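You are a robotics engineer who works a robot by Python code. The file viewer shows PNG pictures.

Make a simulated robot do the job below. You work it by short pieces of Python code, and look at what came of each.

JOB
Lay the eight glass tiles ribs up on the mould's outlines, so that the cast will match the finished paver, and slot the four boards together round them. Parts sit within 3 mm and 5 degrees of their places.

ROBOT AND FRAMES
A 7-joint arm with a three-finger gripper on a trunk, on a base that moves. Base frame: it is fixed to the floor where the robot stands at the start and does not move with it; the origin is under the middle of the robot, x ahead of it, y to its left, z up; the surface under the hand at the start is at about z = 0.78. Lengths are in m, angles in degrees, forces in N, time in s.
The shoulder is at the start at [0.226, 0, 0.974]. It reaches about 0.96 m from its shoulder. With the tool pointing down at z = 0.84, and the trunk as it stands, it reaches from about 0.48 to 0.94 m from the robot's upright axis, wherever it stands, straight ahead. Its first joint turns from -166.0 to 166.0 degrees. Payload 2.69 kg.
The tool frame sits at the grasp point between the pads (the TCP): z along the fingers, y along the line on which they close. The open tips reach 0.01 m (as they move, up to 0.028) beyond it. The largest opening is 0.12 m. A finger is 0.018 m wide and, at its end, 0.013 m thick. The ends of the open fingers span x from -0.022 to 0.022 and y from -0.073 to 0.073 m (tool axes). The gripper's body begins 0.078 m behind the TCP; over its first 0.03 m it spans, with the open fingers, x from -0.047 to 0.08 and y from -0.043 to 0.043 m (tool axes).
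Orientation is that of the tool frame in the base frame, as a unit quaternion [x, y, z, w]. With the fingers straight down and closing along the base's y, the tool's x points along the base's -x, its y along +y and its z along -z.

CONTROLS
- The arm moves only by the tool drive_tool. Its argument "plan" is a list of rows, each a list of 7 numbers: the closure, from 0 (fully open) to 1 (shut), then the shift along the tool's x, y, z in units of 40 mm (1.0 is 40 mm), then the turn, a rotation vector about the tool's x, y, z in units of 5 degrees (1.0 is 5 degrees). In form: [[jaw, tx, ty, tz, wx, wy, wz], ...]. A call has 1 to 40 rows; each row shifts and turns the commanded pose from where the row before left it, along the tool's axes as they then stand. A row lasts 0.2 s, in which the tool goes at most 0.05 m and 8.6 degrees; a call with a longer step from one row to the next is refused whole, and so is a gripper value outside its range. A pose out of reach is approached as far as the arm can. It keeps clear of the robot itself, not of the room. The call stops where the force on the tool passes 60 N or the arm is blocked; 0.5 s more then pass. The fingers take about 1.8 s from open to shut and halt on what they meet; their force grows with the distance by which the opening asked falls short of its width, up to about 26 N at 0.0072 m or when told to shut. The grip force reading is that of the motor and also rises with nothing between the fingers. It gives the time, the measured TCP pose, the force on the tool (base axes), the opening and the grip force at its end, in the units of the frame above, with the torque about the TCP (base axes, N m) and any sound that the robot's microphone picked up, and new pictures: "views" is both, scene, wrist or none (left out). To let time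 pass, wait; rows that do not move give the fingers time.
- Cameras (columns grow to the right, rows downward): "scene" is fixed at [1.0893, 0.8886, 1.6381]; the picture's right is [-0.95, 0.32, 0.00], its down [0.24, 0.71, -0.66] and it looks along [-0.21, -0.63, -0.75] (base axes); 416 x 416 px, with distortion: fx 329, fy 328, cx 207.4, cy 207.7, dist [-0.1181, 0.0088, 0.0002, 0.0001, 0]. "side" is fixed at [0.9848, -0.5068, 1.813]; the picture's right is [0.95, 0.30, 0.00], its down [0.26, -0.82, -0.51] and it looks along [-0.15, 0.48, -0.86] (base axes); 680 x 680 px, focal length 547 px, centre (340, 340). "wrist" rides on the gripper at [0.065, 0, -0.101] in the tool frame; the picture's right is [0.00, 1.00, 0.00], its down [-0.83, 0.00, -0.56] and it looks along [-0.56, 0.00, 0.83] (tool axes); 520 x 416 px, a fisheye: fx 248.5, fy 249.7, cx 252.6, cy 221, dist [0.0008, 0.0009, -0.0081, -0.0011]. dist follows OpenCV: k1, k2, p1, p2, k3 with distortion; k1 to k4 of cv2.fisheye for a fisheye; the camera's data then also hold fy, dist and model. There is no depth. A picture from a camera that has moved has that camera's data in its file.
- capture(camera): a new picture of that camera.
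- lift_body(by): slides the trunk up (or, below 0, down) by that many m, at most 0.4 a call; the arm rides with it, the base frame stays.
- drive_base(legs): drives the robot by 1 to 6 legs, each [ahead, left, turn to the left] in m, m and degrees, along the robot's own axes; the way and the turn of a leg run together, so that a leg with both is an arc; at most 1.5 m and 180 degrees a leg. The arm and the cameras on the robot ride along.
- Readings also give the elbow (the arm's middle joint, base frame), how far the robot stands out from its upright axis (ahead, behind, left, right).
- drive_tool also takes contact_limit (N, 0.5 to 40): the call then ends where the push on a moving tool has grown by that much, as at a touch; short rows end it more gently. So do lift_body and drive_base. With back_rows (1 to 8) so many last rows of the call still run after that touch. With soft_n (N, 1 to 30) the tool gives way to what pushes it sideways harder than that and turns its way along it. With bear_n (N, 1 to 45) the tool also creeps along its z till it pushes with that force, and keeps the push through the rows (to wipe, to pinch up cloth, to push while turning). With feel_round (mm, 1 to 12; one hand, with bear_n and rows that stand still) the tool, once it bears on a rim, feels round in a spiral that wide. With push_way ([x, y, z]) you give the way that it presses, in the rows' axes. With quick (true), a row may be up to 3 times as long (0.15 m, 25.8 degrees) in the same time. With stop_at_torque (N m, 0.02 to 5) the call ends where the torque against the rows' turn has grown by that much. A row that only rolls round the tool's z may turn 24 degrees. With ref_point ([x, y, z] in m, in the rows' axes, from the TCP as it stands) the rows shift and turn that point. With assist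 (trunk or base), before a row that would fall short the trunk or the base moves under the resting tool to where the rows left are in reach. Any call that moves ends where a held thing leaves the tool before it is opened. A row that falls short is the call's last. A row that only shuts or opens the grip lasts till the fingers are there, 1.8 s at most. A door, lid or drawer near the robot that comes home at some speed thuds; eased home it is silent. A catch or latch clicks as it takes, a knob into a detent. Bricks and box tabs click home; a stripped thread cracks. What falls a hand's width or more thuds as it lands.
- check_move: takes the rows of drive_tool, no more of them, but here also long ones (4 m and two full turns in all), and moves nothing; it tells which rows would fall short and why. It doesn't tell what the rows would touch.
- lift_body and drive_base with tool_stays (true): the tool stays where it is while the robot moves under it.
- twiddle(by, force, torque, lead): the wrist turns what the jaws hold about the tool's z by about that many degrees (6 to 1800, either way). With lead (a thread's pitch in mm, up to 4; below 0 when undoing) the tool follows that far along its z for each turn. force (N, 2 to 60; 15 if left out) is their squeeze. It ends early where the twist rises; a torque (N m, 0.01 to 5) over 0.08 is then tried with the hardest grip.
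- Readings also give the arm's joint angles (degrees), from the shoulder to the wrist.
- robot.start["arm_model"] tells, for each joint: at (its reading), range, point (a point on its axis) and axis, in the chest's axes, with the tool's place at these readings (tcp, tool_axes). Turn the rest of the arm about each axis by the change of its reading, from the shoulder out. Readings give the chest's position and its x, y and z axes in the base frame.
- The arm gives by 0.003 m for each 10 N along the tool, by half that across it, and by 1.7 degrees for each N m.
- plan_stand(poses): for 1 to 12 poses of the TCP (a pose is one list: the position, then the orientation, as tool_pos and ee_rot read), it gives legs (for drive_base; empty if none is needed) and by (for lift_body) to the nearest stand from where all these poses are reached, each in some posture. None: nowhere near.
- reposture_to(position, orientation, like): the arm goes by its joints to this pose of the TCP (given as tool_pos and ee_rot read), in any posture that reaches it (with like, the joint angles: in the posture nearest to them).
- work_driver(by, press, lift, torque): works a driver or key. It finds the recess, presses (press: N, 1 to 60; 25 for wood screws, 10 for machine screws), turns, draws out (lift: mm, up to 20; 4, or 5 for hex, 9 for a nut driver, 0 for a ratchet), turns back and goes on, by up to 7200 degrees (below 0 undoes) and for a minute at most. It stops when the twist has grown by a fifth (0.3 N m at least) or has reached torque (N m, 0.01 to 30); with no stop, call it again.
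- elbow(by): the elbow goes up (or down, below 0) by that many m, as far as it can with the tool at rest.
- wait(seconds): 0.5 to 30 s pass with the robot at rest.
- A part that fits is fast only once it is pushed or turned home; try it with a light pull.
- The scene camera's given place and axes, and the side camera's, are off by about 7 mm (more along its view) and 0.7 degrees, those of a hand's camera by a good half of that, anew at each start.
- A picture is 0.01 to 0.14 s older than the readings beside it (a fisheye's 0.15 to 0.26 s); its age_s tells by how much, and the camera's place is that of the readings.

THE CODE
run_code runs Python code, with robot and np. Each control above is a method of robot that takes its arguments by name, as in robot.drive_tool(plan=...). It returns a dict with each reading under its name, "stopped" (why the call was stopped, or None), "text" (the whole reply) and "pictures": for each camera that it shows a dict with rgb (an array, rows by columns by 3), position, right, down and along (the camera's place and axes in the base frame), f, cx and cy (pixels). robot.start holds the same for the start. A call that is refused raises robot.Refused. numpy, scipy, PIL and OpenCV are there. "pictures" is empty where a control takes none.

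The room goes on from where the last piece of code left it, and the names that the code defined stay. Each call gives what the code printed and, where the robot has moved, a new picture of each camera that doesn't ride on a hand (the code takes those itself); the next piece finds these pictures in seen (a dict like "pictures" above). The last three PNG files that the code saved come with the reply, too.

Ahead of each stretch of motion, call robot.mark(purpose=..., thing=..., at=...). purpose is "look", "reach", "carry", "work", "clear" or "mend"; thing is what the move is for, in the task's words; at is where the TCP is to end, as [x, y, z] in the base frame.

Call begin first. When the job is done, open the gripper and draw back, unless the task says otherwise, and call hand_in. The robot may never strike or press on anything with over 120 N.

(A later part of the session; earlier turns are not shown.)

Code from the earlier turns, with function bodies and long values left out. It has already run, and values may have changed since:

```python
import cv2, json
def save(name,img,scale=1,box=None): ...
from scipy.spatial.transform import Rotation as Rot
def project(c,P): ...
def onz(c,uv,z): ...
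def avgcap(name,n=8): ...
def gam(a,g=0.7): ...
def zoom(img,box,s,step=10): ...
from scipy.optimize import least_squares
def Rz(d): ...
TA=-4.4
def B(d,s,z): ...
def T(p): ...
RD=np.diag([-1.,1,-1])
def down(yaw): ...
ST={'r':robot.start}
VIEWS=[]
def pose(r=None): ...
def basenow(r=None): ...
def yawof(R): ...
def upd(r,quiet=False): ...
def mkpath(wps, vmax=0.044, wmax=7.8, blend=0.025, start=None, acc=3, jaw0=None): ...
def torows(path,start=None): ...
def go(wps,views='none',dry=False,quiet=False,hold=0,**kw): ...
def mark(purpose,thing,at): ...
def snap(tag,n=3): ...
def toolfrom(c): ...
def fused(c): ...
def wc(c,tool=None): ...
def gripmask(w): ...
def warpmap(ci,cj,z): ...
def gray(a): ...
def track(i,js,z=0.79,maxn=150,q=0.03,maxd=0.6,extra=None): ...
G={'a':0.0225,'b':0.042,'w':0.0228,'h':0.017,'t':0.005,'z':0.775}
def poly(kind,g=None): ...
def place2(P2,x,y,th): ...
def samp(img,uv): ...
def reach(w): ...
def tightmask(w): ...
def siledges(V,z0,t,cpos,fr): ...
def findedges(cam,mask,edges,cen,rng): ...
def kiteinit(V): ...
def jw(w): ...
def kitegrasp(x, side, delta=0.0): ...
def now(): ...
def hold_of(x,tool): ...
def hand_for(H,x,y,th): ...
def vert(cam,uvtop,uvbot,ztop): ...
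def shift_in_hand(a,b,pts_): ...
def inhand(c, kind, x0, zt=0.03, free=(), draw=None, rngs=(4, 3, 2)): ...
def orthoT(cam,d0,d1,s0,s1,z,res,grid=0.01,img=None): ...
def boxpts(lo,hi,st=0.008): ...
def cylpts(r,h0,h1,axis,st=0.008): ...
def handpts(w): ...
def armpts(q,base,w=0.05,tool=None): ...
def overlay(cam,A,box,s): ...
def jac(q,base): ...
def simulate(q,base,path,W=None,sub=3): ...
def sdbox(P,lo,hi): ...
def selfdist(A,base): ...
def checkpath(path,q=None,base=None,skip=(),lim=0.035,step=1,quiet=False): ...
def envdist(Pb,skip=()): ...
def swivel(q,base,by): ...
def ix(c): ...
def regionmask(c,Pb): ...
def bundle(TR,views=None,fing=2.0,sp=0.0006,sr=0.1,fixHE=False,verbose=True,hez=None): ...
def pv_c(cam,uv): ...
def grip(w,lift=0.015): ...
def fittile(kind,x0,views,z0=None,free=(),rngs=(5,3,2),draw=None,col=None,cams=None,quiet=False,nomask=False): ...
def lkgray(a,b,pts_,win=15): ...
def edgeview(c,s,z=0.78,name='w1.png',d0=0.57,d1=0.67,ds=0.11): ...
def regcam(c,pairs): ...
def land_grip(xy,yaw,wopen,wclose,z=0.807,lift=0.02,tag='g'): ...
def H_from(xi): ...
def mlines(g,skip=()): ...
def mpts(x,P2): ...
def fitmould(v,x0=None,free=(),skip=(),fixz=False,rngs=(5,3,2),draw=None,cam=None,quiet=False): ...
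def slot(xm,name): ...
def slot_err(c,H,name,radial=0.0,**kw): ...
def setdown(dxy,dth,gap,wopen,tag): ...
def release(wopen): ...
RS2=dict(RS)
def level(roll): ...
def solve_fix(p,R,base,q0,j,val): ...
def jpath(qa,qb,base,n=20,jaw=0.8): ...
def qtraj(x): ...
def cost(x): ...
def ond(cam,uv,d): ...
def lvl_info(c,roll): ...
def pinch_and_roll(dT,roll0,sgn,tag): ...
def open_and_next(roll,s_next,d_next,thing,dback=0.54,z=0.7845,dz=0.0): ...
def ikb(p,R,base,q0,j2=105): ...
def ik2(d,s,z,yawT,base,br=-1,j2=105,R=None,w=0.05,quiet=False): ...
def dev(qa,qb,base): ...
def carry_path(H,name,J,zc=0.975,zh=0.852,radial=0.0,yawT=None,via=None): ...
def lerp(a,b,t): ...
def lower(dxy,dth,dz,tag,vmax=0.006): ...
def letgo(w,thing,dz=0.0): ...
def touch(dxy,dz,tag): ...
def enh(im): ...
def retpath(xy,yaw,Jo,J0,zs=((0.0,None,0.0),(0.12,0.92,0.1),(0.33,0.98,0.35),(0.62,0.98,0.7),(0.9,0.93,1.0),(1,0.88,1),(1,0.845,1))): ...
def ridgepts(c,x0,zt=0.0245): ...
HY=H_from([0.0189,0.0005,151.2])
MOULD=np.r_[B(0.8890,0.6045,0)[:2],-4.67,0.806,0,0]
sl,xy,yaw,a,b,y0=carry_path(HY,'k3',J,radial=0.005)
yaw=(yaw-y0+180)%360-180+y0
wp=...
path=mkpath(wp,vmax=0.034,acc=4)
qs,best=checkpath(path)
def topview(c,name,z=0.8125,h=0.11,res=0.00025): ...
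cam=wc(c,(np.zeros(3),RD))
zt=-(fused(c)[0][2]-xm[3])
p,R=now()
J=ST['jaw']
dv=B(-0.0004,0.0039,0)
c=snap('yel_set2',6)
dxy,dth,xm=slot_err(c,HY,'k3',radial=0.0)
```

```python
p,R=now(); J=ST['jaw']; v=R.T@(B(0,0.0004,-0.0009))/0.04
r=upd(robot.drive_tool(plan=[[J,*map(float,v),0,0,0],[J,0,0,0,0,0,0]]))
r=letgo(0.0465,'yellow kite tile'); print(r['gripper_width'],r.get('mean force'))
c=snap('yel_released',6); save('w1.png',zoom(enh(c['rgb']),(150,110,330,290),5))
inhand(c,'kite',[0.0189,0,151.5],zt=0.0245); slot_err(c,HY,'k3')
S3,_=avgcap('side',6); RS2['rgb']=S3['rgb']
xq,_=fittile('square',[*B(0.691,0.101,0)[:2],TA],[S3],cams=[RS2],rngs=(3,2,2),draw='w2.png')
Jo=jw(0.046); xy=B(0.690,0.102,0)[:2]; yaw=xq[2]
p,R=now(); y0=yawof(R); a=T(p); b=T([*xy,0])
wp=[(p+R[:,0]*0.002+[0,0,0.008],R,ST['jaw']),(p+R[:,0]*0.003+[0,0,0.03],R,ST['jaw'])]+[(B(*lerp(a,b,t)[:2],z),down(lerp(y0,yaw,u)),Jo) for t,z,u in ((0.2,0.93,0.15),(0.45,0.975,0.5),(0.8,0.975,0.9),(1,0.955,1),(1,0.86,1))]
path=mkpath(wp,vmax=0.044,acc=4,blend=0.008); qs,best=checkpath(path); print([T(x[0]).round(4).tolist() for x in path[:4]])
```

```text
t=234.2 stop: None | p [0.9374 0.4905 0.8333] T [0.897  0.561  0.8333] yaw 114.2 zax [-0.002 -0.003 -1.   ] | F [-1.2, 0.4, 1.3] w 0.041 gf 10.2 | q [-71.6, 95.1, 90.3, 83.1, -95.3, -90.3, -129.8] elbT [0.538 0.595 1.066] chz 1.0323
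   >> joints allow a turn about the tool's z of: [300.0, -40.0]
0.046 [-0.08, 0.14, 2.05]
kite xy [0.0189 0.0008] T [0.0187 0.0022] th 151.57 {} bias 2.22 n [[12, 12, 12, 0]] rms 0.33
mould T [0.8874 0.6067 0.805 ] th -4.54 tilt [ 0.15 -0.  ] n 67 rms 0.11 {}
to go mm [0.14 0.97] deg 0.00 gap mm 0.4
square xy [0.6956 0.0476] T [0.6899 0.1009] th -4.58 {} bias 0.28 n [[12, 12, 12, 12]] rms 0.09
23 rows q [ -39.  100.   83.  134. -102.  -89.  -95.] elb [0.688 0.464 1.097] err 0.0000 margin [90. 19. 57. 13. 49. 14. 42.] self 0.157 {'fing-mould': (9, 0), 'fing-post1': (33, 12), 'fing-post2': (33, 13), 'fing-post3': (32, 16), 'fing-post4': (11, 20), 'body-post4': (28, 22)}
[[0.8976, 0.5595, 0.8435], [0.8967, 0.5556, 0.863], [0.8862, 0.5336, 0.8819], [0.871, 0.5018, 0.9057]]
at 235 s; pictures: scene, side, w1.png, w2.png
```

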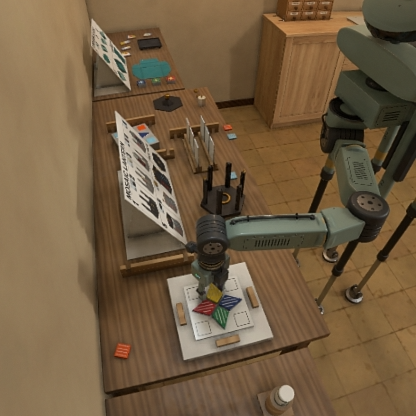

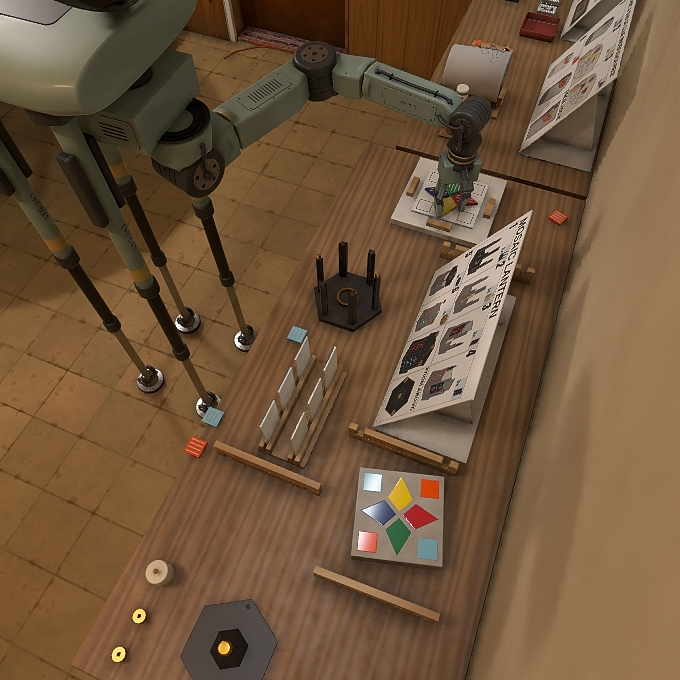

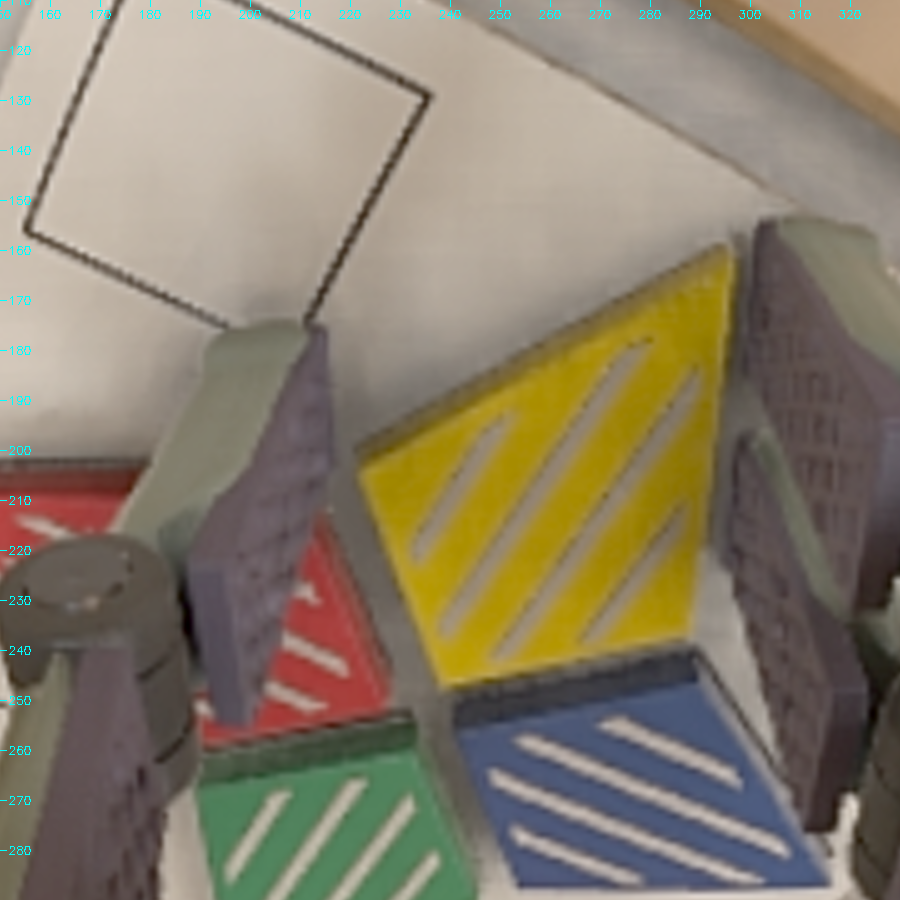

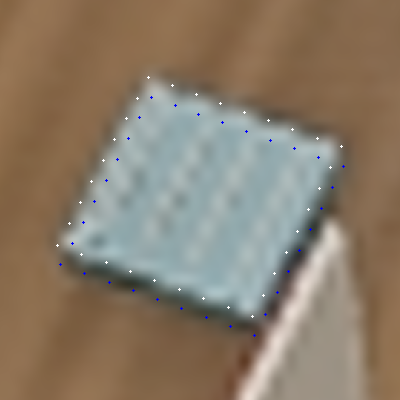

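```python
J0=ST['jaw']; hv=B(0.681,0.096,0)[:2]; b=T([*hv,0])
pre=[(p+R[:,0]*0.0012+[0,0,0.002],R,J0),(p+R[:,0]*0.0025+[0,0,0.008],R,J0)]
wp=[(p+R[:,0]*0.003+[0,0,0.035],R,J0)]+[(B(*lerp(a,b,t)[:2],z),down(lerp(y0,yaw,u)),Jo) for t,z,u in ((0.2,0.93,0.15),(0.45,0.977,0.5),(0.82,0.977,0.95),(1.0,0.965,1),(1,0.862,1))]
path=pre+mkpath(wp,vmax=0.044,acc=3,blend=0.008,start=pre[-1][:2]); qs,best=checkpath(path)
def runpath(path,start,hold=2,**kw):
    rows=torows(path,start); rows+=[[rows[-1][0],0,0,0,0,0,0]]*hold
    while rows:
        r=robot.drive_tool(plan=rows[:40],**kw); ST['jaw']=rows[:40][-1][0]; rows=rows[40:]; upd(r)
        if r['stopped']: break
    p,R=pose(); print('   err mm',((p-path[-1][0])*1000).round(1),'deg',np.degrees(Rot.from_matrix(R@path[-1][1].T).as_rotvec()).round(2)); return r
if min(v[0] for k,v in best.items() if k!=('fing','mould'))>0.016:
    mark('reach','pale blue square tile',[*xy,0.808])
    r=runpath(path,(p,R))
    c=snap('lbr_hover'); save('w1.png',gam(c['rgb']),2)
    xq,_=fittile('square',xq,[c],draw='w2.png',rngs=(6,3,2))
```

```text
24 rows q [ -38.  101.   82.  135. -103.  -88.  -97.] elb [0.69  0.458 1.103] err 0.0000 margin [90. 18. 57. 12. 47. 13. 42.] self 0.155 {'fing-mould': (1, 0), 'fing-post1': (35, 13), 'fing-post2': (35, 15), 'fing-post3': (35, 17), 'fing-post4': (20, 22), 'body-post4': (35, 23)}
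t=240.3 stop: None | p [0.6881 0.0401 0.8633] T [0.683  0.0928 0.8633] yaw -4.7 zax [-0.006 -0.004 -1.   ] | F [0.3, 0.9, -0.8] w 0.046 gf 0.1 | q [-37.6, 100.5, 82.3, 134.4, -103.1, -87.8, -96.5] elbT [0.692 0.458 1.105] chz 1.0321
   >> mean force: [0.28, -0.71, -0.66]
   >> joints allow a turn about the tool's z of: [270.0, -80.0]
   err mm [ 1.7 -3.4  1.3] deg [-0.22  0.35 -0.13]
square xy [0.6965 0.0495] T [0.6907 0.1028] th -4.69 {} bias 0.82 n [[1, 12, 12, 12]] rms 0.15
at 240 s; pictures: scene, side, w1.png, w2.png
```

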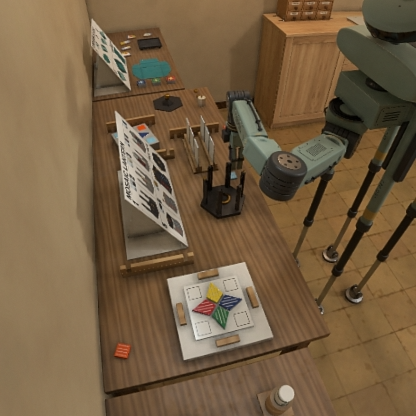

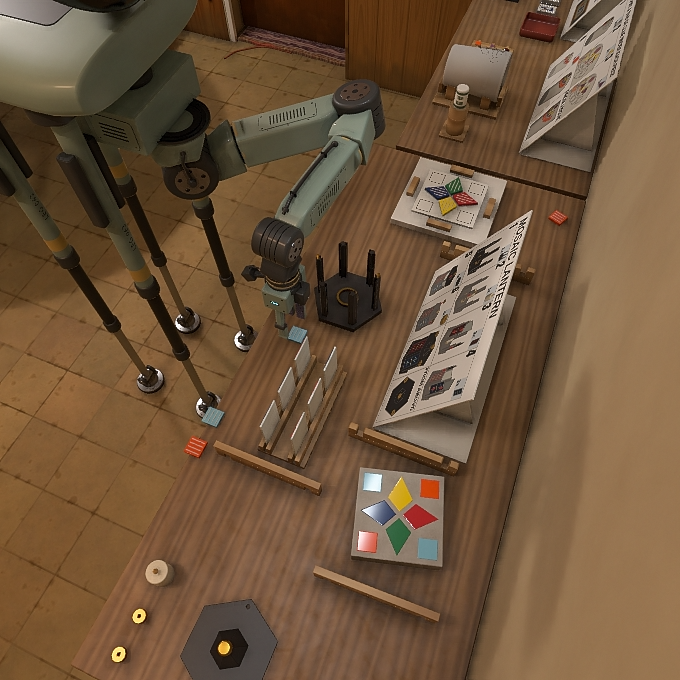

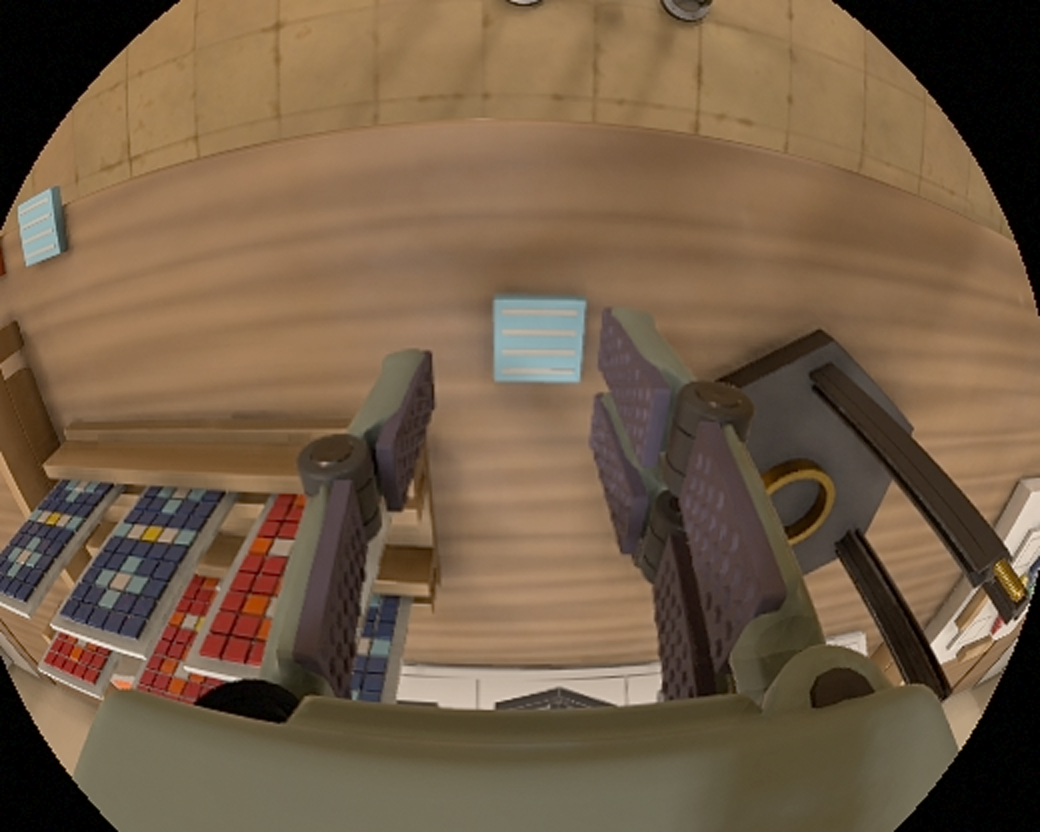

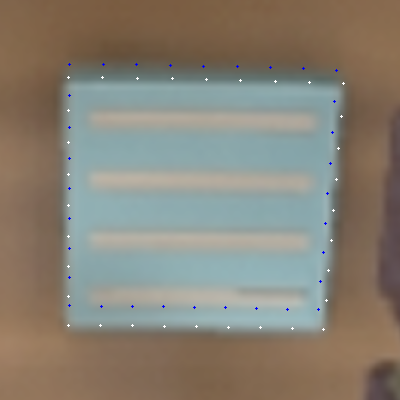

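```python
def fittop(cam,kind,x0,zt,mask=None,rngs=(4,2.5,2),draw=None,quiet=False,freez=False):
    # fits the outline of the bright top face at height zt
    x=np.r_[x0[:3],0.0,zt].astype(float); xi=x.copy(); img=cam['rgb']; fr=np.linspace(0.12,0.88,14)
    def pts(x):
        V=place2(poly(kind,G),*x[:3]); return np.vstack([np.c_[V[i]+fr[:,None]*(V[(i+1)%4]-V[i]),np.full(len(fr),x[4])] for i in range(4)]),V
    for rng in rngs:
        P,V=pts(x); uv=project(cam,P); cen=project(cam,np.array([[*V.mean(0),x[4]]]))[0]; ob=[]; o=np.arange(-rng-1.5,rng+1.51,0.25)
        for k in range(len(P)):
            i=k//len(fr); t=uv[i*len(fr)+len(fr)-1]-uv[i*len(fr)]; t/=np.linalg.norm(t); n=np.array([t[1],-t[0]]); n*=np.sign((uv[k]-cen)@n)
            L=uv[k]+o[:,None]*n
            if mask is not None and not mask[np.round(L[:,1]).astype(int),np.round(L[:,0]).astype(int)].all(): continue
            cc=(samp(img,L)+samp(img,L+t)+samp(img,L-t))/3; dd=cc[4:]-cc[:-4]; gmag=np.linalg.norm(dd,axis=1); oo=o[2:-2]
            j=np.argmax(gmag*(1-0.06*np.abs(oo)-0.03*oo))
            if gmag[j]<12 or j<2 or j>len(oo)-3: continue
            wv=np.clip(gmag[j-2:j+3]-gmag[j]*0.5,0,None); ob.append((k,uv[k]+n*(wv*oo[j-2:j+3]).sum()/wv.sum(),n))
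        kk=np.array([b[0] for b in ob]); U=np.array([b[1] for b in ob]); N=np.array([b[2] for b in ob])
        def f(x): return np.r_[((project(cam,pts(x)[0][kk])-U)*N).sum(1)+x[3],x[3]*1.0,(x[4]-zt)/(0.003 if freez else 1e-6),(x[:2]-xi[:2])/0.02]
        s=least_squares(f,x,loss='soft_l1',f_scale=0.3,x_scale=[1e-3,1e-3,1,1,1e-3]); x=s.x
    if not quiet: print(kind,'top xy',x[:2],'T',T([x[0],x[1],0])[:2],'th %.2f bias %.2f z %.4f'%(x[2],x[3],x[4]),np.bincount(kk//len(fr),minlength=4),'rms %.2f'%np.sqrt(np.mean(s.fun[:-4]**2)))
    if draw:
        c0=uv.mean(0); h=int(np.abs(uv-c0).max()*1.4); x0_,y0_=int(c0[0])-h,int(c0[1])-h; sc=300/h; im=zoom(gam(img),(x0_,y0_,x0_+2*h,y0_+2*h),sc,0)
        for q in project(cam,pts(x)[0]): cv2.circle(im,tuple(int(round(a)) for a in (q-[x0_,y0_])*sc),1,(255,255,255),-1)
        for q in U: cv2.circle(im,tuple(int(round(a)) for a in (q-[x0_,y0_])*sc),1,(255,0,0),-1)
        save(draw,im)
    return x[:3]
xq=fittop(wc(c),'square',xq,0.7865,tightmask(c['w']),draw='w1.png')
yaw=xq[2]; xy=xq[:2]-(Rz(yaw)@[0.002,0.0003,0])[:2]
ik2(*T([*xy,0])[:2],0.808,yaw-TA,basenow(),w=0.044)
r,c=land_grip(xy,yaw,0.044,0.031,z=0.8075,lift=0.02,tag='lbr')
def inhand_sq(c,x0=(0.002,0,0),zt=-0.0212,**kw): return fittop(wc(c,(np.zeros(3),RD)),'square',x0,zt,tightmask(c['w']),**kw)
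v=VIEWS[-2]; inhand_sq(v,freez=True); xi=inhand_sq(c,draw='w2.png')
```

```text
square top xy [0.6967 0.0492] T [0.6908 0.1025] th -4.21 bias -0.07 z 0.7865 [14 14 14 14] rms 0.14
(np.float64(0.6888442662705264), np.float64(0.10216416266670326), 0.808, np.float64(0.19294663572922577)) [-38. 105.  94. 135. -98. -77. -96.] c 0.000 elb [0.69 0.46 1.12] self 0.217 {'body-panes': 28, 'body-post4': 14}
t=242.0 stop: None | p [0.6931 0.0516 0.8082] T [0.6871 0.1046 0.8082] yaw -4.2 zax [ 0.002  0.002 -1.   ] | F [0.3, -0.3, 5.3] w 0.0441 gf 0.1 | q [-38.9, 97.8, 90.4, 135.9, -94.9, -84.3, -96.5] elbT [0.69  0.467 1.074] chz 1.0279
   >> mean force: [-0.51, 0.71, 4.45]
   >> joints allow a turn about the tool's z of: [260.0, -70.0]
   err mm [-1.6  2.6  0.7] deg [ 0.11 -0.12 -0.04]
t=244.4 stop: None | p [0.6943 0.0505 0.8298] T [0.6884 0.1036 0.8298] yaw -4.4 zax [ 0.002 -0.    -1.   ] | F [0.5, 0.1, 0.6] w 0.0337 gf 9.2 | q [-39.2, 98.8, 87.0, 135.4, -98.1, -85.9, -95.8] elbT [0.687 0.466 1.085] chz 1.0277
   >> joints allow a turn about the tool's z of: [270.0, -80.0]
square top xy [ 0.0037 -0.0015] T [ 0.0038 -0.0012] th 0.11 bias -0.06 z -0.0214 [14 14  3 14] rms 0.15
square top xy [0.0035 0.0007] T [0.0034 0.0009] th 0.78 bias -0.07 z -0.0212 [ 0 14  0 14] rms 0.06
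at 244 s; pictures: scene, side, w1.png, w2.png
```

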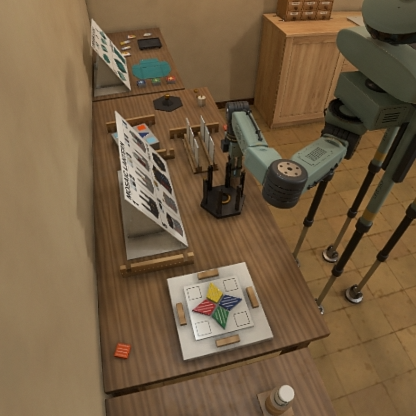

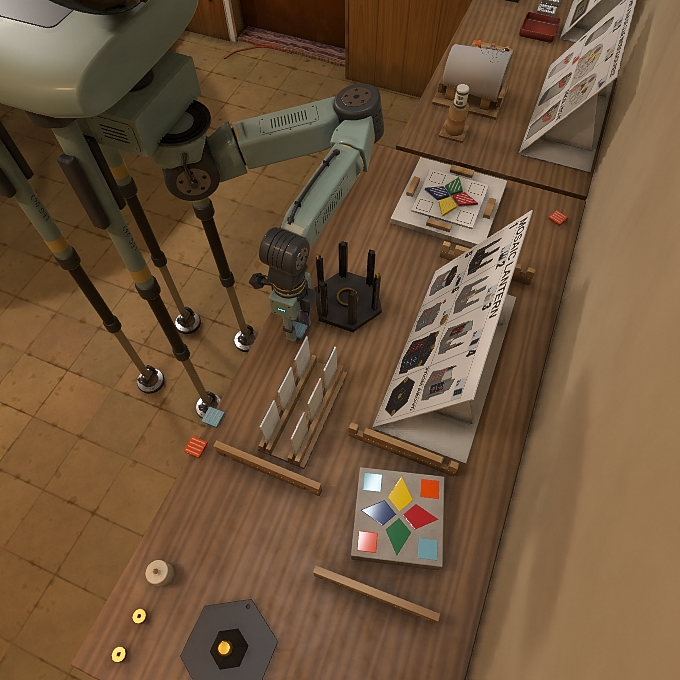

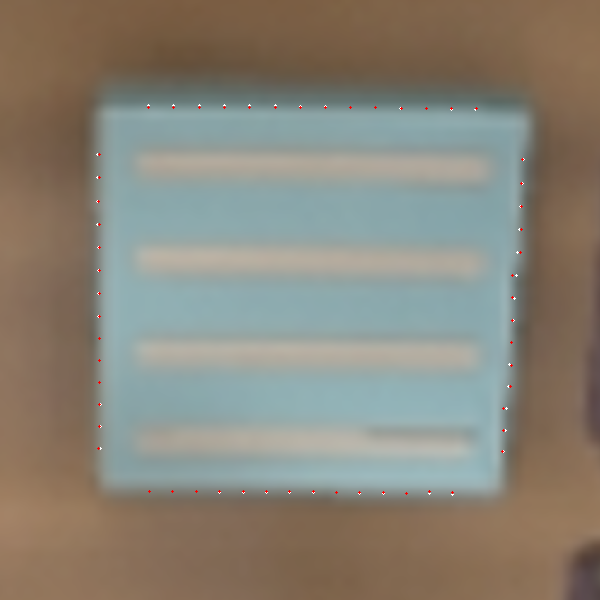

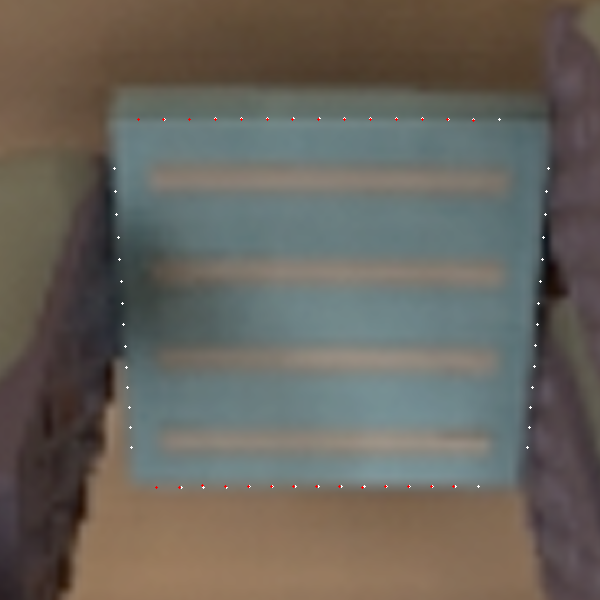

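```python
HS=H_from([0.0035,0.0005,0.6]); J=ST['jaw']
MOULD=np.r_[B(0.8885,0.6050,0)[:2],-4.65,0.806,0,0]
sl,xy,yaw,a,b,y0=carry_path(HS,'s0',J,yawT=0); print(a,b,y0,yaw)
wp=[(B(0.680,0.097,0.90),down(y0),J),(B(0.682,0.10,0.968),down(y0),J)]+[(B(*lerp(a,b,t)[:2],z),down(lerp(y0,yaw,u)),J) for t,z,u in ((0.12,0.98,0.12),(0.48,0.975,0.5),(0.96,0.885,1.0),(1,0.850,1))]
path=mkpath(wp,vmax=0.036,acc=4,blend=0.012); qs,best=checkpath(path); print(robot.check_move(plan=torows(path)[:40])['text'])
if min(v[0] for k,v in best.items() if k!=('fing','mould'))>0.012:
    mark('carry','pale blue square tile',[*xy,0.834])
    r=go(wp,start=now(),vmax=0.036,acc=4,blend=0.012,hold=2)
    c=snap('lbr_mhover'); save('w1.png',gam(c['rgb']),2)
    dxy,dth,xm=slot_err(c,HS,'s0'); inhand_sq(c,(0.0035,0.0005,0.6))
```

```text
[0.6882 0.1039 0.83  ] [0.9376 0.6567 0.    ] -4.286852838219819 -5.25
25 rows q [ -62.   89.   78.   54.  -82. -100.   10.] elb [0.591 0.568 1.03 ] err 0.0000 margin [93. 18. 62. 12. 46.  4. 76.] self 0.193 {'fing-post4': (13, 0), 'fing-lbase': (25, 0), 'fing-rack': (29, 0), 'body-panes': (35, 0), 'body-post4': (14, 0), 'fing-post1': (34, 11), 'fing-mould': (16, 24)}
every row is in reach
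t=249.9 stop: None | p [0.9826 0.5832 0.8498] T [0.935  0.6569 0.8498] yaw -4.9 zax [ 0.     0.006 -1.   ] | F [0.4, 0.0, -0.1] w 0.0337 gf 9.7 | q [-62.9, 92.2, 84.9, 55.4, -88.5, -95.5, 8.4] elbT [0.585 0.572 1.051] chz 1.0354
   >> mean force: [-0.28, 0.18, -0.62]
   >> joints allow a turn about the tool's z of: [160.0, -180.0]
   err mm [-2.6  0.4 -0.2] deg [ 0.34 -0.02  0.32]
mould T [0.8897 0.6045 0.8057] th -4.59 tilt [ 0.3  -0.23] n 101 rms 0.14 {}
to go mm [ 3.6  -0.92] deg -0.27 gap mm 15.6
square top xy [ 0.0039 -0.0018] T [ 0.004  -0.0015] th 0.58 bias -0.55 z -0.0212 [ 0 14  0 14] rms 0.05
at 250 s; pictures: scene, side, w1.png
```

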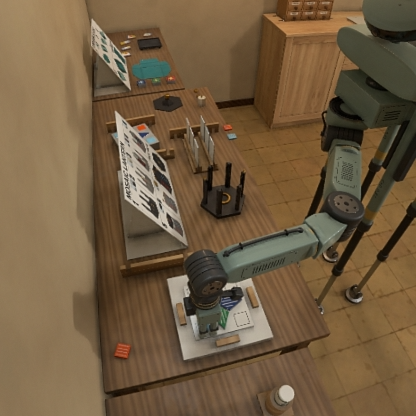

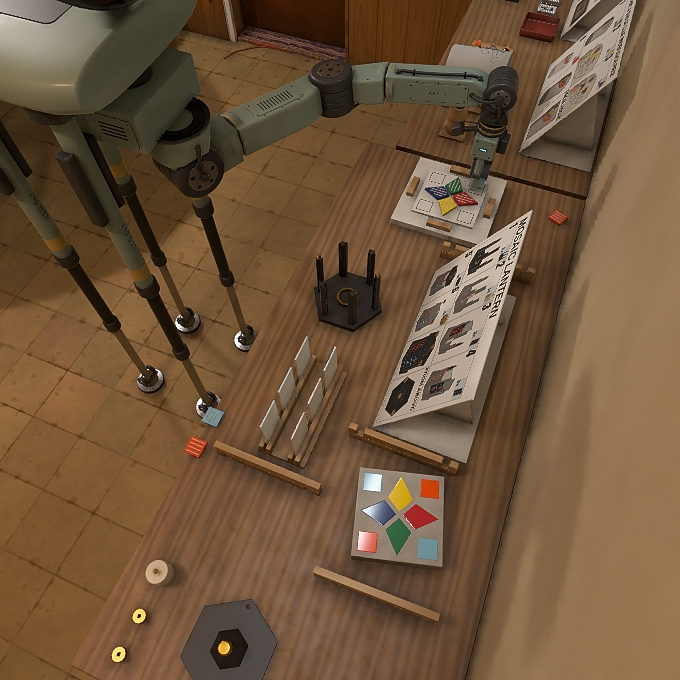

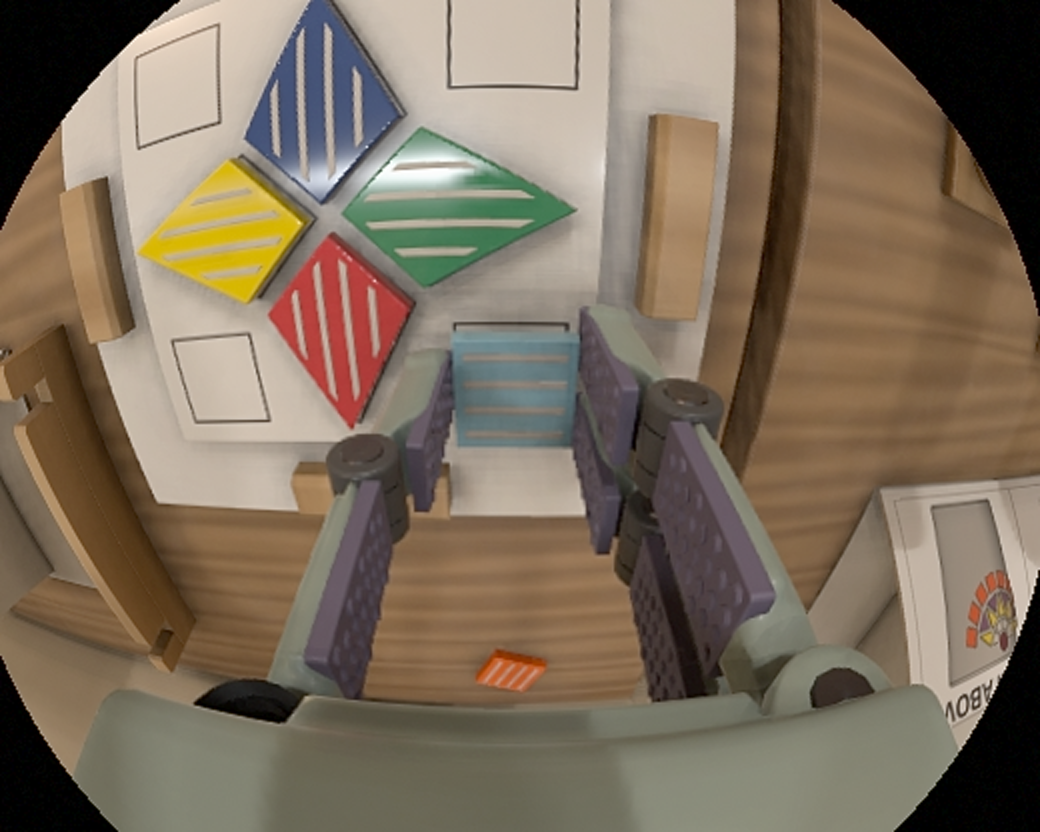

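```python
c=lower(dxy,dth,0.0125,'lbr_low')
dxy,dth,xm=slot_err(c,HS,'s0'); save('w1.png',zoom(gam(c['rgb']),(170,110,350,270),5))
```

```text
t=251.2 stop: None | p [0.9866 0.5839 0.8359] T [0.9389 0.6579 0.8359] yaw -5.5 zax [ 0.002 -0.002 -1.   ] | F [0.6, -0.3, 0.1] w 0.0337 gf 10.0 | q [-62.5, 90.9, 84.9, 54.6, -88.1, -94.5, 9.4] elbT [0.588 0.572 1.041] chz 1.0354
   >> mean force: [-0.41, 0.02, -0.55]
   >> joints allow a turn about the tool's z of: [160.0, -180.0]
   err mm [ 0.2  1.8 -0.9] deg [-0.12 -0.11 -0.31]
mould T [0.89   0.6052 0.8064] th -4.62 tilt [0.21 0.01] n 86 rms 0.16 {}
to go mm [ 0.11 -0.51] deg 0.20 gap mm 2.4
at 251 s; pictures: scene, side, w1.png
```

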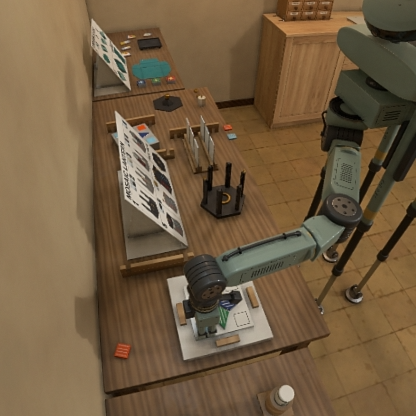

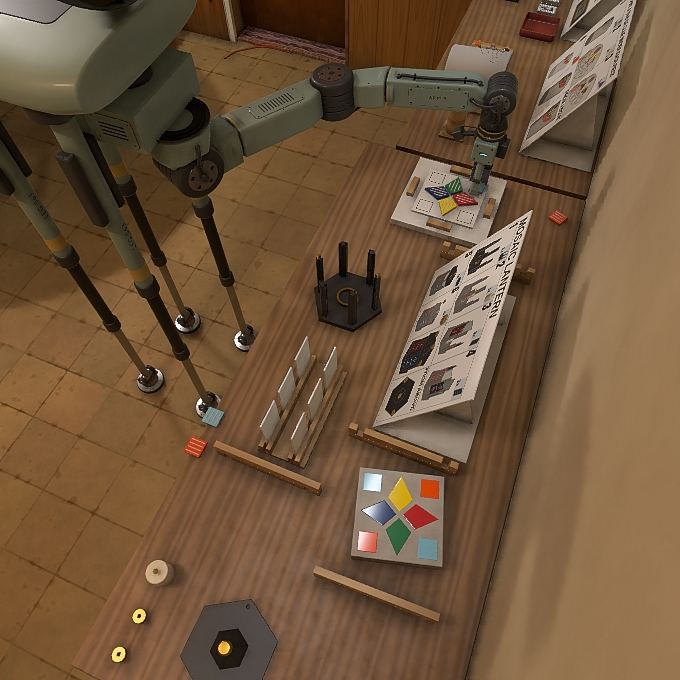

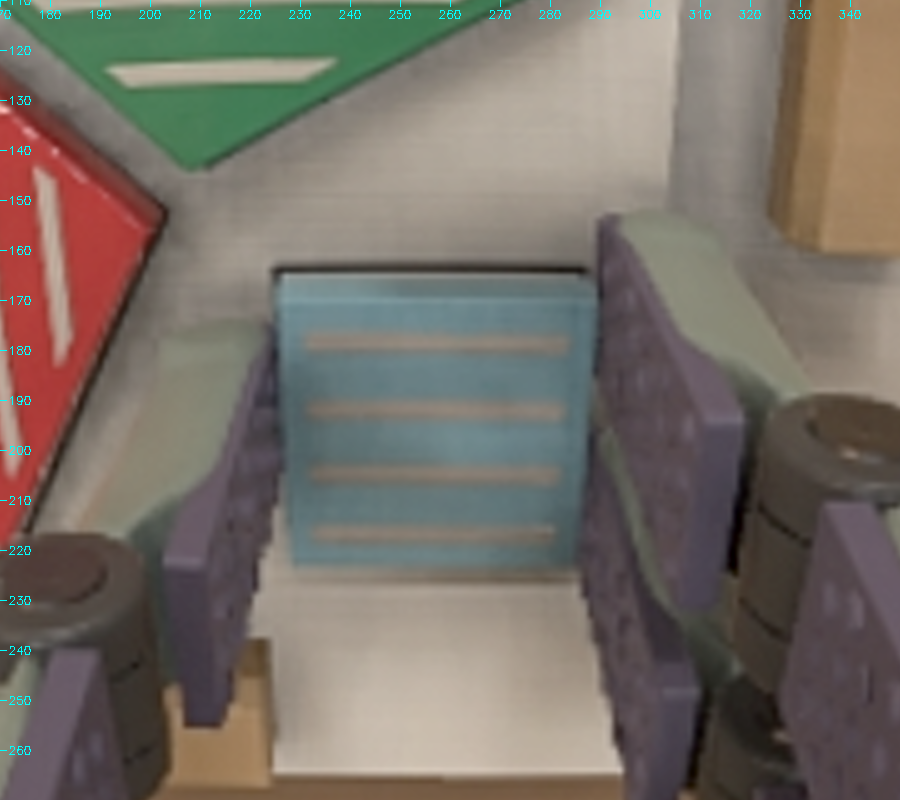

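```python
c=touch(dxy*0.5,0.0024,'lbr_set')
dxy,dth,xm=slot_err(c,HS,'s0'); save('w1.png',zoom(gam(c['rgb']),(170,110,350,270),5))
v=[v for v in VIEWS if v['tag']=='yel2_hover'][-1]
xl=fittop(wc(v),'square',[*B(0.613,-0.136,0)[:2],TA],0.7865,None,rngs=(5,3,2)); xo=fittop(wc(v),'square',[*B(0.613,-0.203,0)[:2],TA],0.7865,None,rngs=(5,3,2))
```

```text
t=251.9 stop: None | p [0.9857 0.5828 0.8343] T [0.9381 0.6567 0.8343] yaw -5.5 zax [ 0.002 -0.002 -1.   ] | F [0.1, 0.4, -0.4] w 0.0337 gf 9.7 | q [-62.5, 90.8, 84.9, 54.6, -87.9, -94.4, 9.4] elbT [0.585 0.573 1.043] chz 1.0354
   >> mean force: [-0.26, -0.19, -0.08]
   >> joints allow a turn about the tool's z of: [160.0, -180.0]
   err mm [-0.8 -0.5 -0. ] deg [ 0.07  0.09 -0.08]
mould T [0.8887 0.6041 0.8056] th -4.63 tilt [ 0.17 -0.  ] n 81 rms 0.16 {}
to go mm [ 0.09 -0.55] deg 0.21 gap mm 0.6
square top xy [ 0.6013 -0.183 ] T [ 0.6136 -0.1363] th -4.42 bias -0.26 z 0.7865 [14 14 14 14] rms 0.21
square top xy [ 0.5941 -0.251 ] T [ 0.6116 -0.2047] th -1.27 bias -0.00 z 0.7865 [14 14 10 14] rms 1.31
at 252 s; pictures: scene, side, w1.png
```

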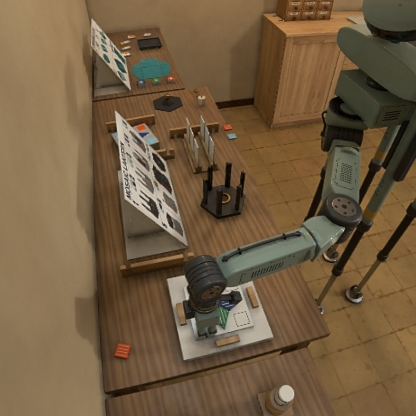

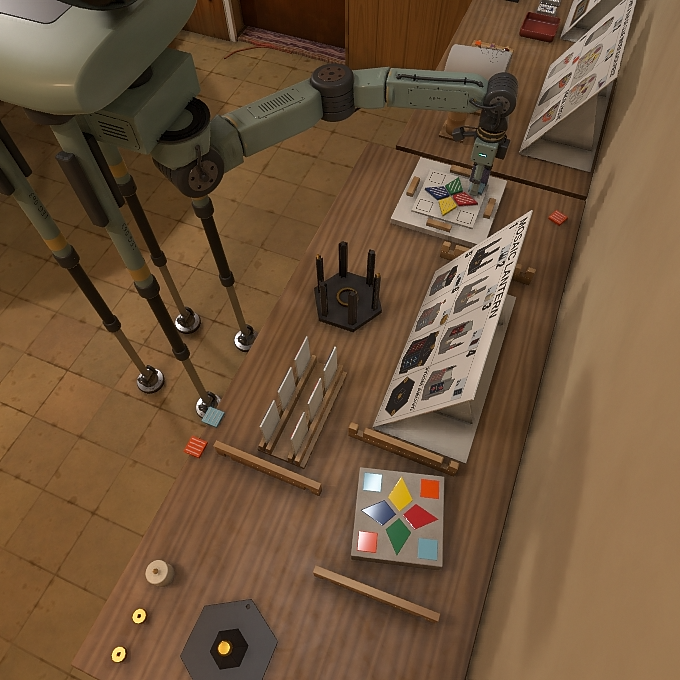

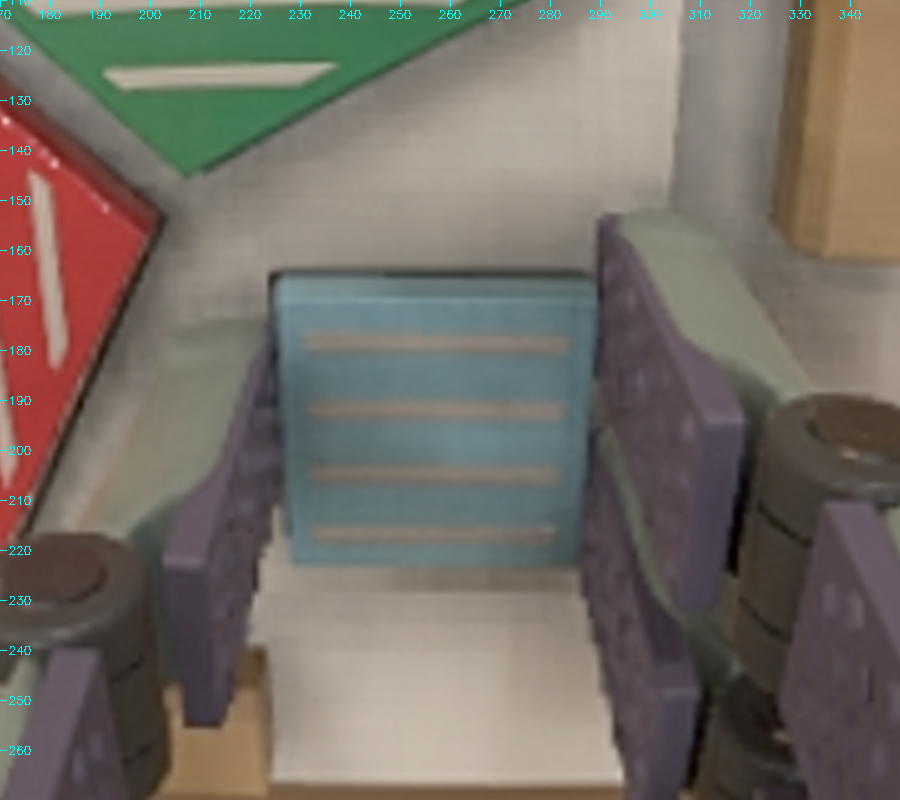

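```python
r=letgo(0.039,'pale blue square tile',0.0008); print(r['gripper_width'],r.get('mean force'))
c=snap('lbr_released'); save('w1.png',zoom(gam(c['rgb']),(170,110,350,270),5))
Jo=jw(0.046); yaw=xl[2]; xy=xl[:2]-(Rz(yaw)@[0.0,0.0003,0])[:2]
wp=retpath(xy,yaw,Jo,ST['jaw'],zs=((0.0,None,0.0),(0.14,0.92,0.1),(0.36,0.98,0.35),(0.68,0.98,0.7),(0.92,0.92,1.0),(1,0.875,1),(1,0.845,1)))
path=mkpath(wp,vmax=0.047,acc=4,blend=0.012); qs,best=checkpath(path); print([T(x[0]).round(3).tolist() for x in path[:3]])
if min([v[0] for k,v in best.items() if k!=('fing','mould')]+[1])>0.02:
    mark('reach','pale blue square tile',[*xy,0.808])
    r=go(wp,start=now(),vmax=0.047,acc=4,blend=0.012,hold=2)
    c=snap('lbs_hover'); save('w2.png',gam(c['rgb']),2)
    xl=fittop(wc(c),'square',xl,0.7865,tightmask(c['w']),rngs=(5,3,2),draw='w3.png'); xo=fittop(wc(c),'square',[*xo[:2],TA],0.7865,tightmask(c['w']),rngs=(5,3,2))
```

```text
0.038 [-0.17, -0.53, 2.33]
24 rows q [   6.  111.   98.  112. -107.  -75. -114.] elb [0.725 0.198 1.161] err 0.0000 margin [92.  8. 49. 23. 46. 11. 58.] self 0.172 {'fing-mould': (11, 0)}
[[0.938, 0.656, 0.845], [0.935, 0.65, 0.864], [0.924, 0.624, 0.88]]
t=258.2 stop: None | p [ 0.6039 -0.1831  0.8488] T [ 0.6162 -0.1362  0.8488] yaw -4.6 zax [-0.002 -0.002 -1.   ] | F [-0.3, -0.2, 0.9] w 0.0456 gf 0.0 | q [4.9, 101.5, 90.5, 111.8, -100.6, -85.2, -115.6] elbT [0.743 0.206 1.107] chz 1.0358
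   >> mean force: [-0.11, 0.16, 0.02]
   >> joints allow a turn about the tool's z of: [290.0, -60.0]
   err mm [2.6 0.2 3.8] deg [-0.11  0.12 -0.16]
square top xy [ 0.5999 -0.1824] T [ 0.6121 -0.1359] th -4.41 bias 0.27 z 0.7865 [14 14 14 14] rms 0.59
square top xy [ 0.594  -0.2504] T [ 0.6114 -0.2041] th -1.12 bias -0.03 z 0.7865 [12 14  8 13] rms 1.27
at 258 s; pictures: scene, side, w1.png, w2.png, w3.png
```

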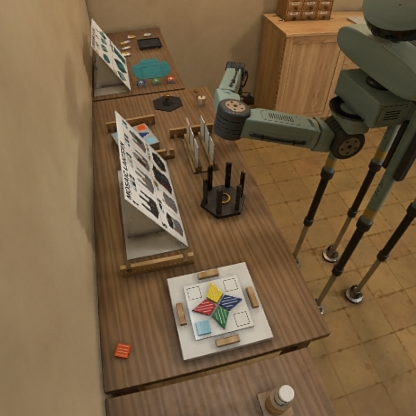

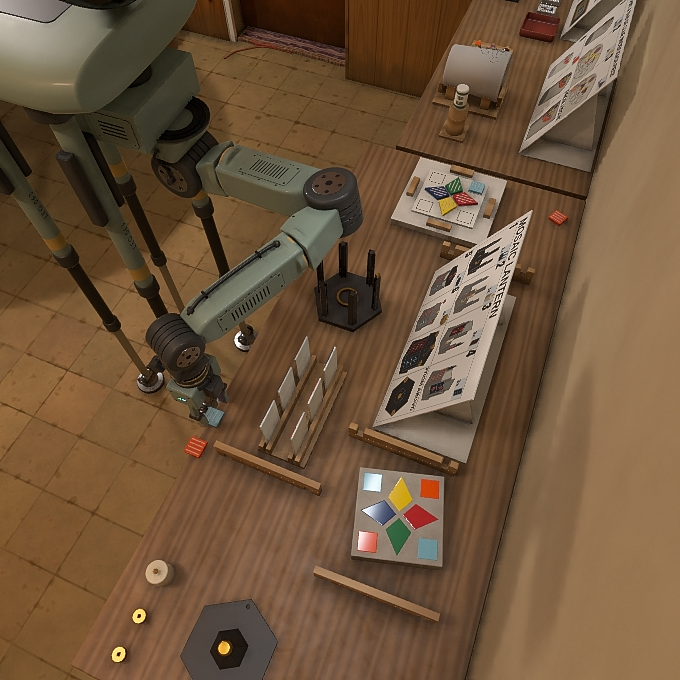

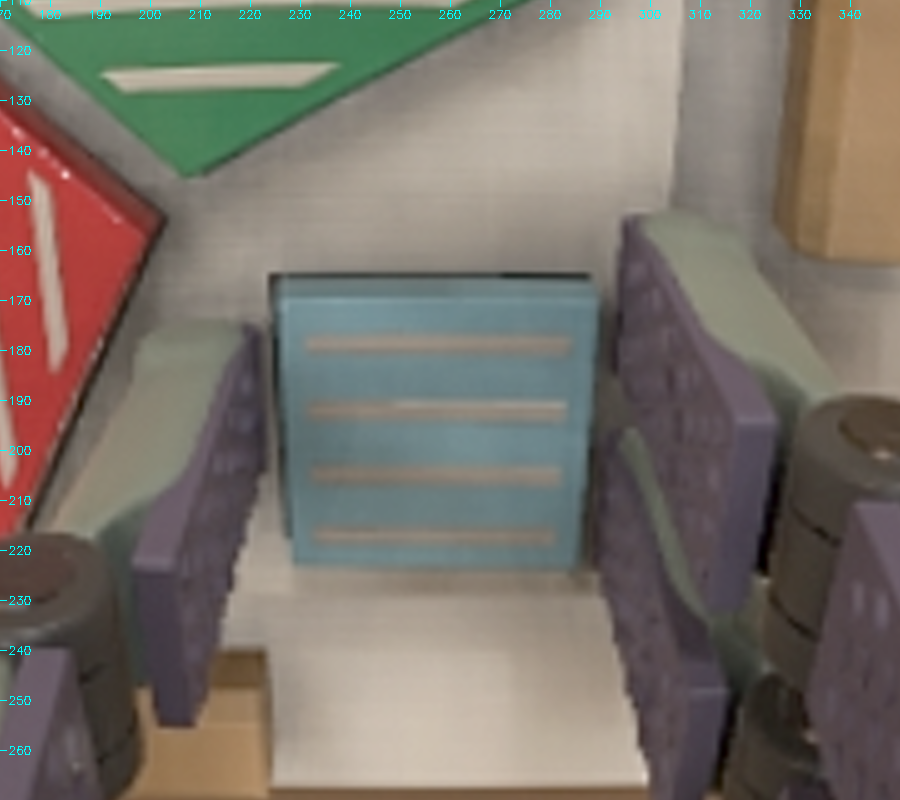

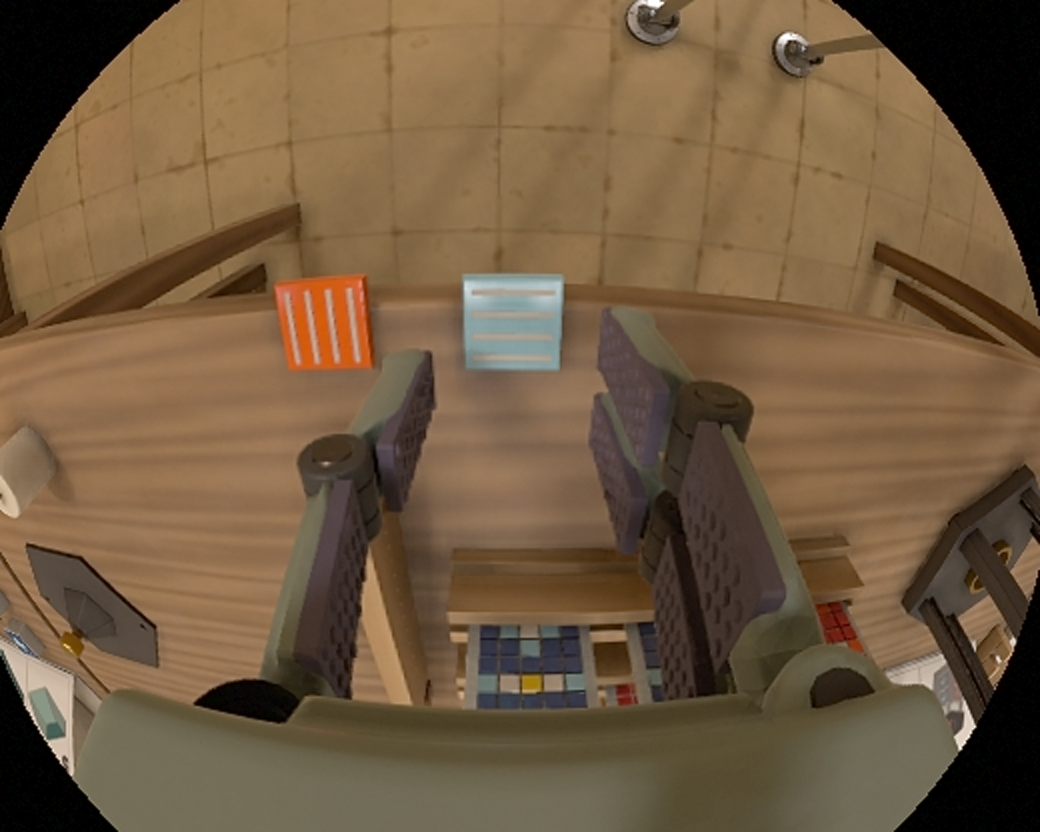

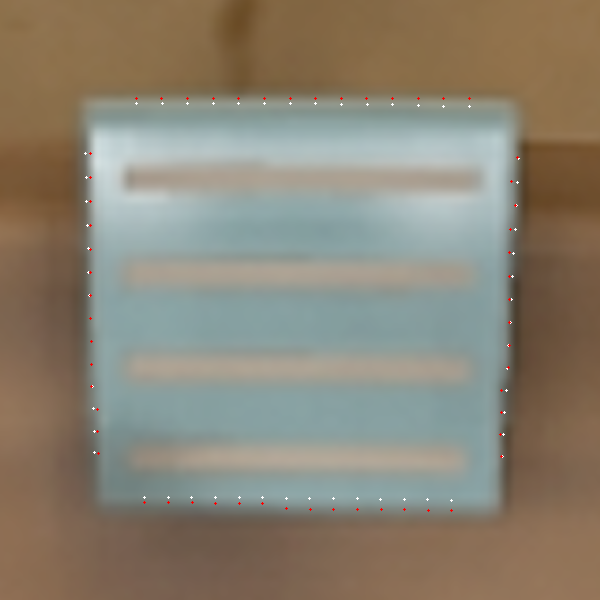

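```python
yaw=xl[2]; xy=B(0.6132,-0.1361,0)[:2]
r,c=land_grip(xy,yaw,0.044,0.031,z=0.8078,lift=0.02,tag='lbs')
xi=inhand_sq(c,(0,0.0005,0.5),draw='w2.png',rngs=(2.5,2,1.5))
```

```text
t=259.7 stop: None | p [ 0.6013 -0.1832  0.8085] T [ 0.6136 -0.1365  0.8085] yaw -4.2 zax [ 0.  0. -1.] | F [-1.1, -0.6, 4.9] w 0.0436 gf 0.1 | q [5.7, 99.1, 94.7, 112.3, -96.7, -82.2, -117.0] elbT [0.743 0.198 1.088] chz 1.035
   >> mean force: [-0.01, 0.08, 5.13]
   >> joints allow a turn about the tool's z of: [290.0, -60.0]
   err mm [ 0.3 -0.5  0.7] deg [0.   0.   0.16]
t=262.1 stop: None | p [ 0.6021 -0.1832  0.8285] T [ 0.6144 -0.1365  0.8285] yaw -4.2 zax [-0.    -0.002 -1.   ] | F [0.3, -0.6, 0.0] w 0.034 gf 9.8 | q [5.4, 101.1, 92.8, 112.1, -99.2, -83.2, -116.5] elbT [0.742 0.202 1.103] chz 1.0334
   >> joints allow a turn about the tool's z of: [290.0, -60.0]
square top xy [-0.0002 -0.0007] T [-0.0001 -0.0007] th 0.58 bias -0.40 z -0.0212 [ 0  2  0 14] rms 0.06
at 262 s; pictures: scene, side, w2.png
```

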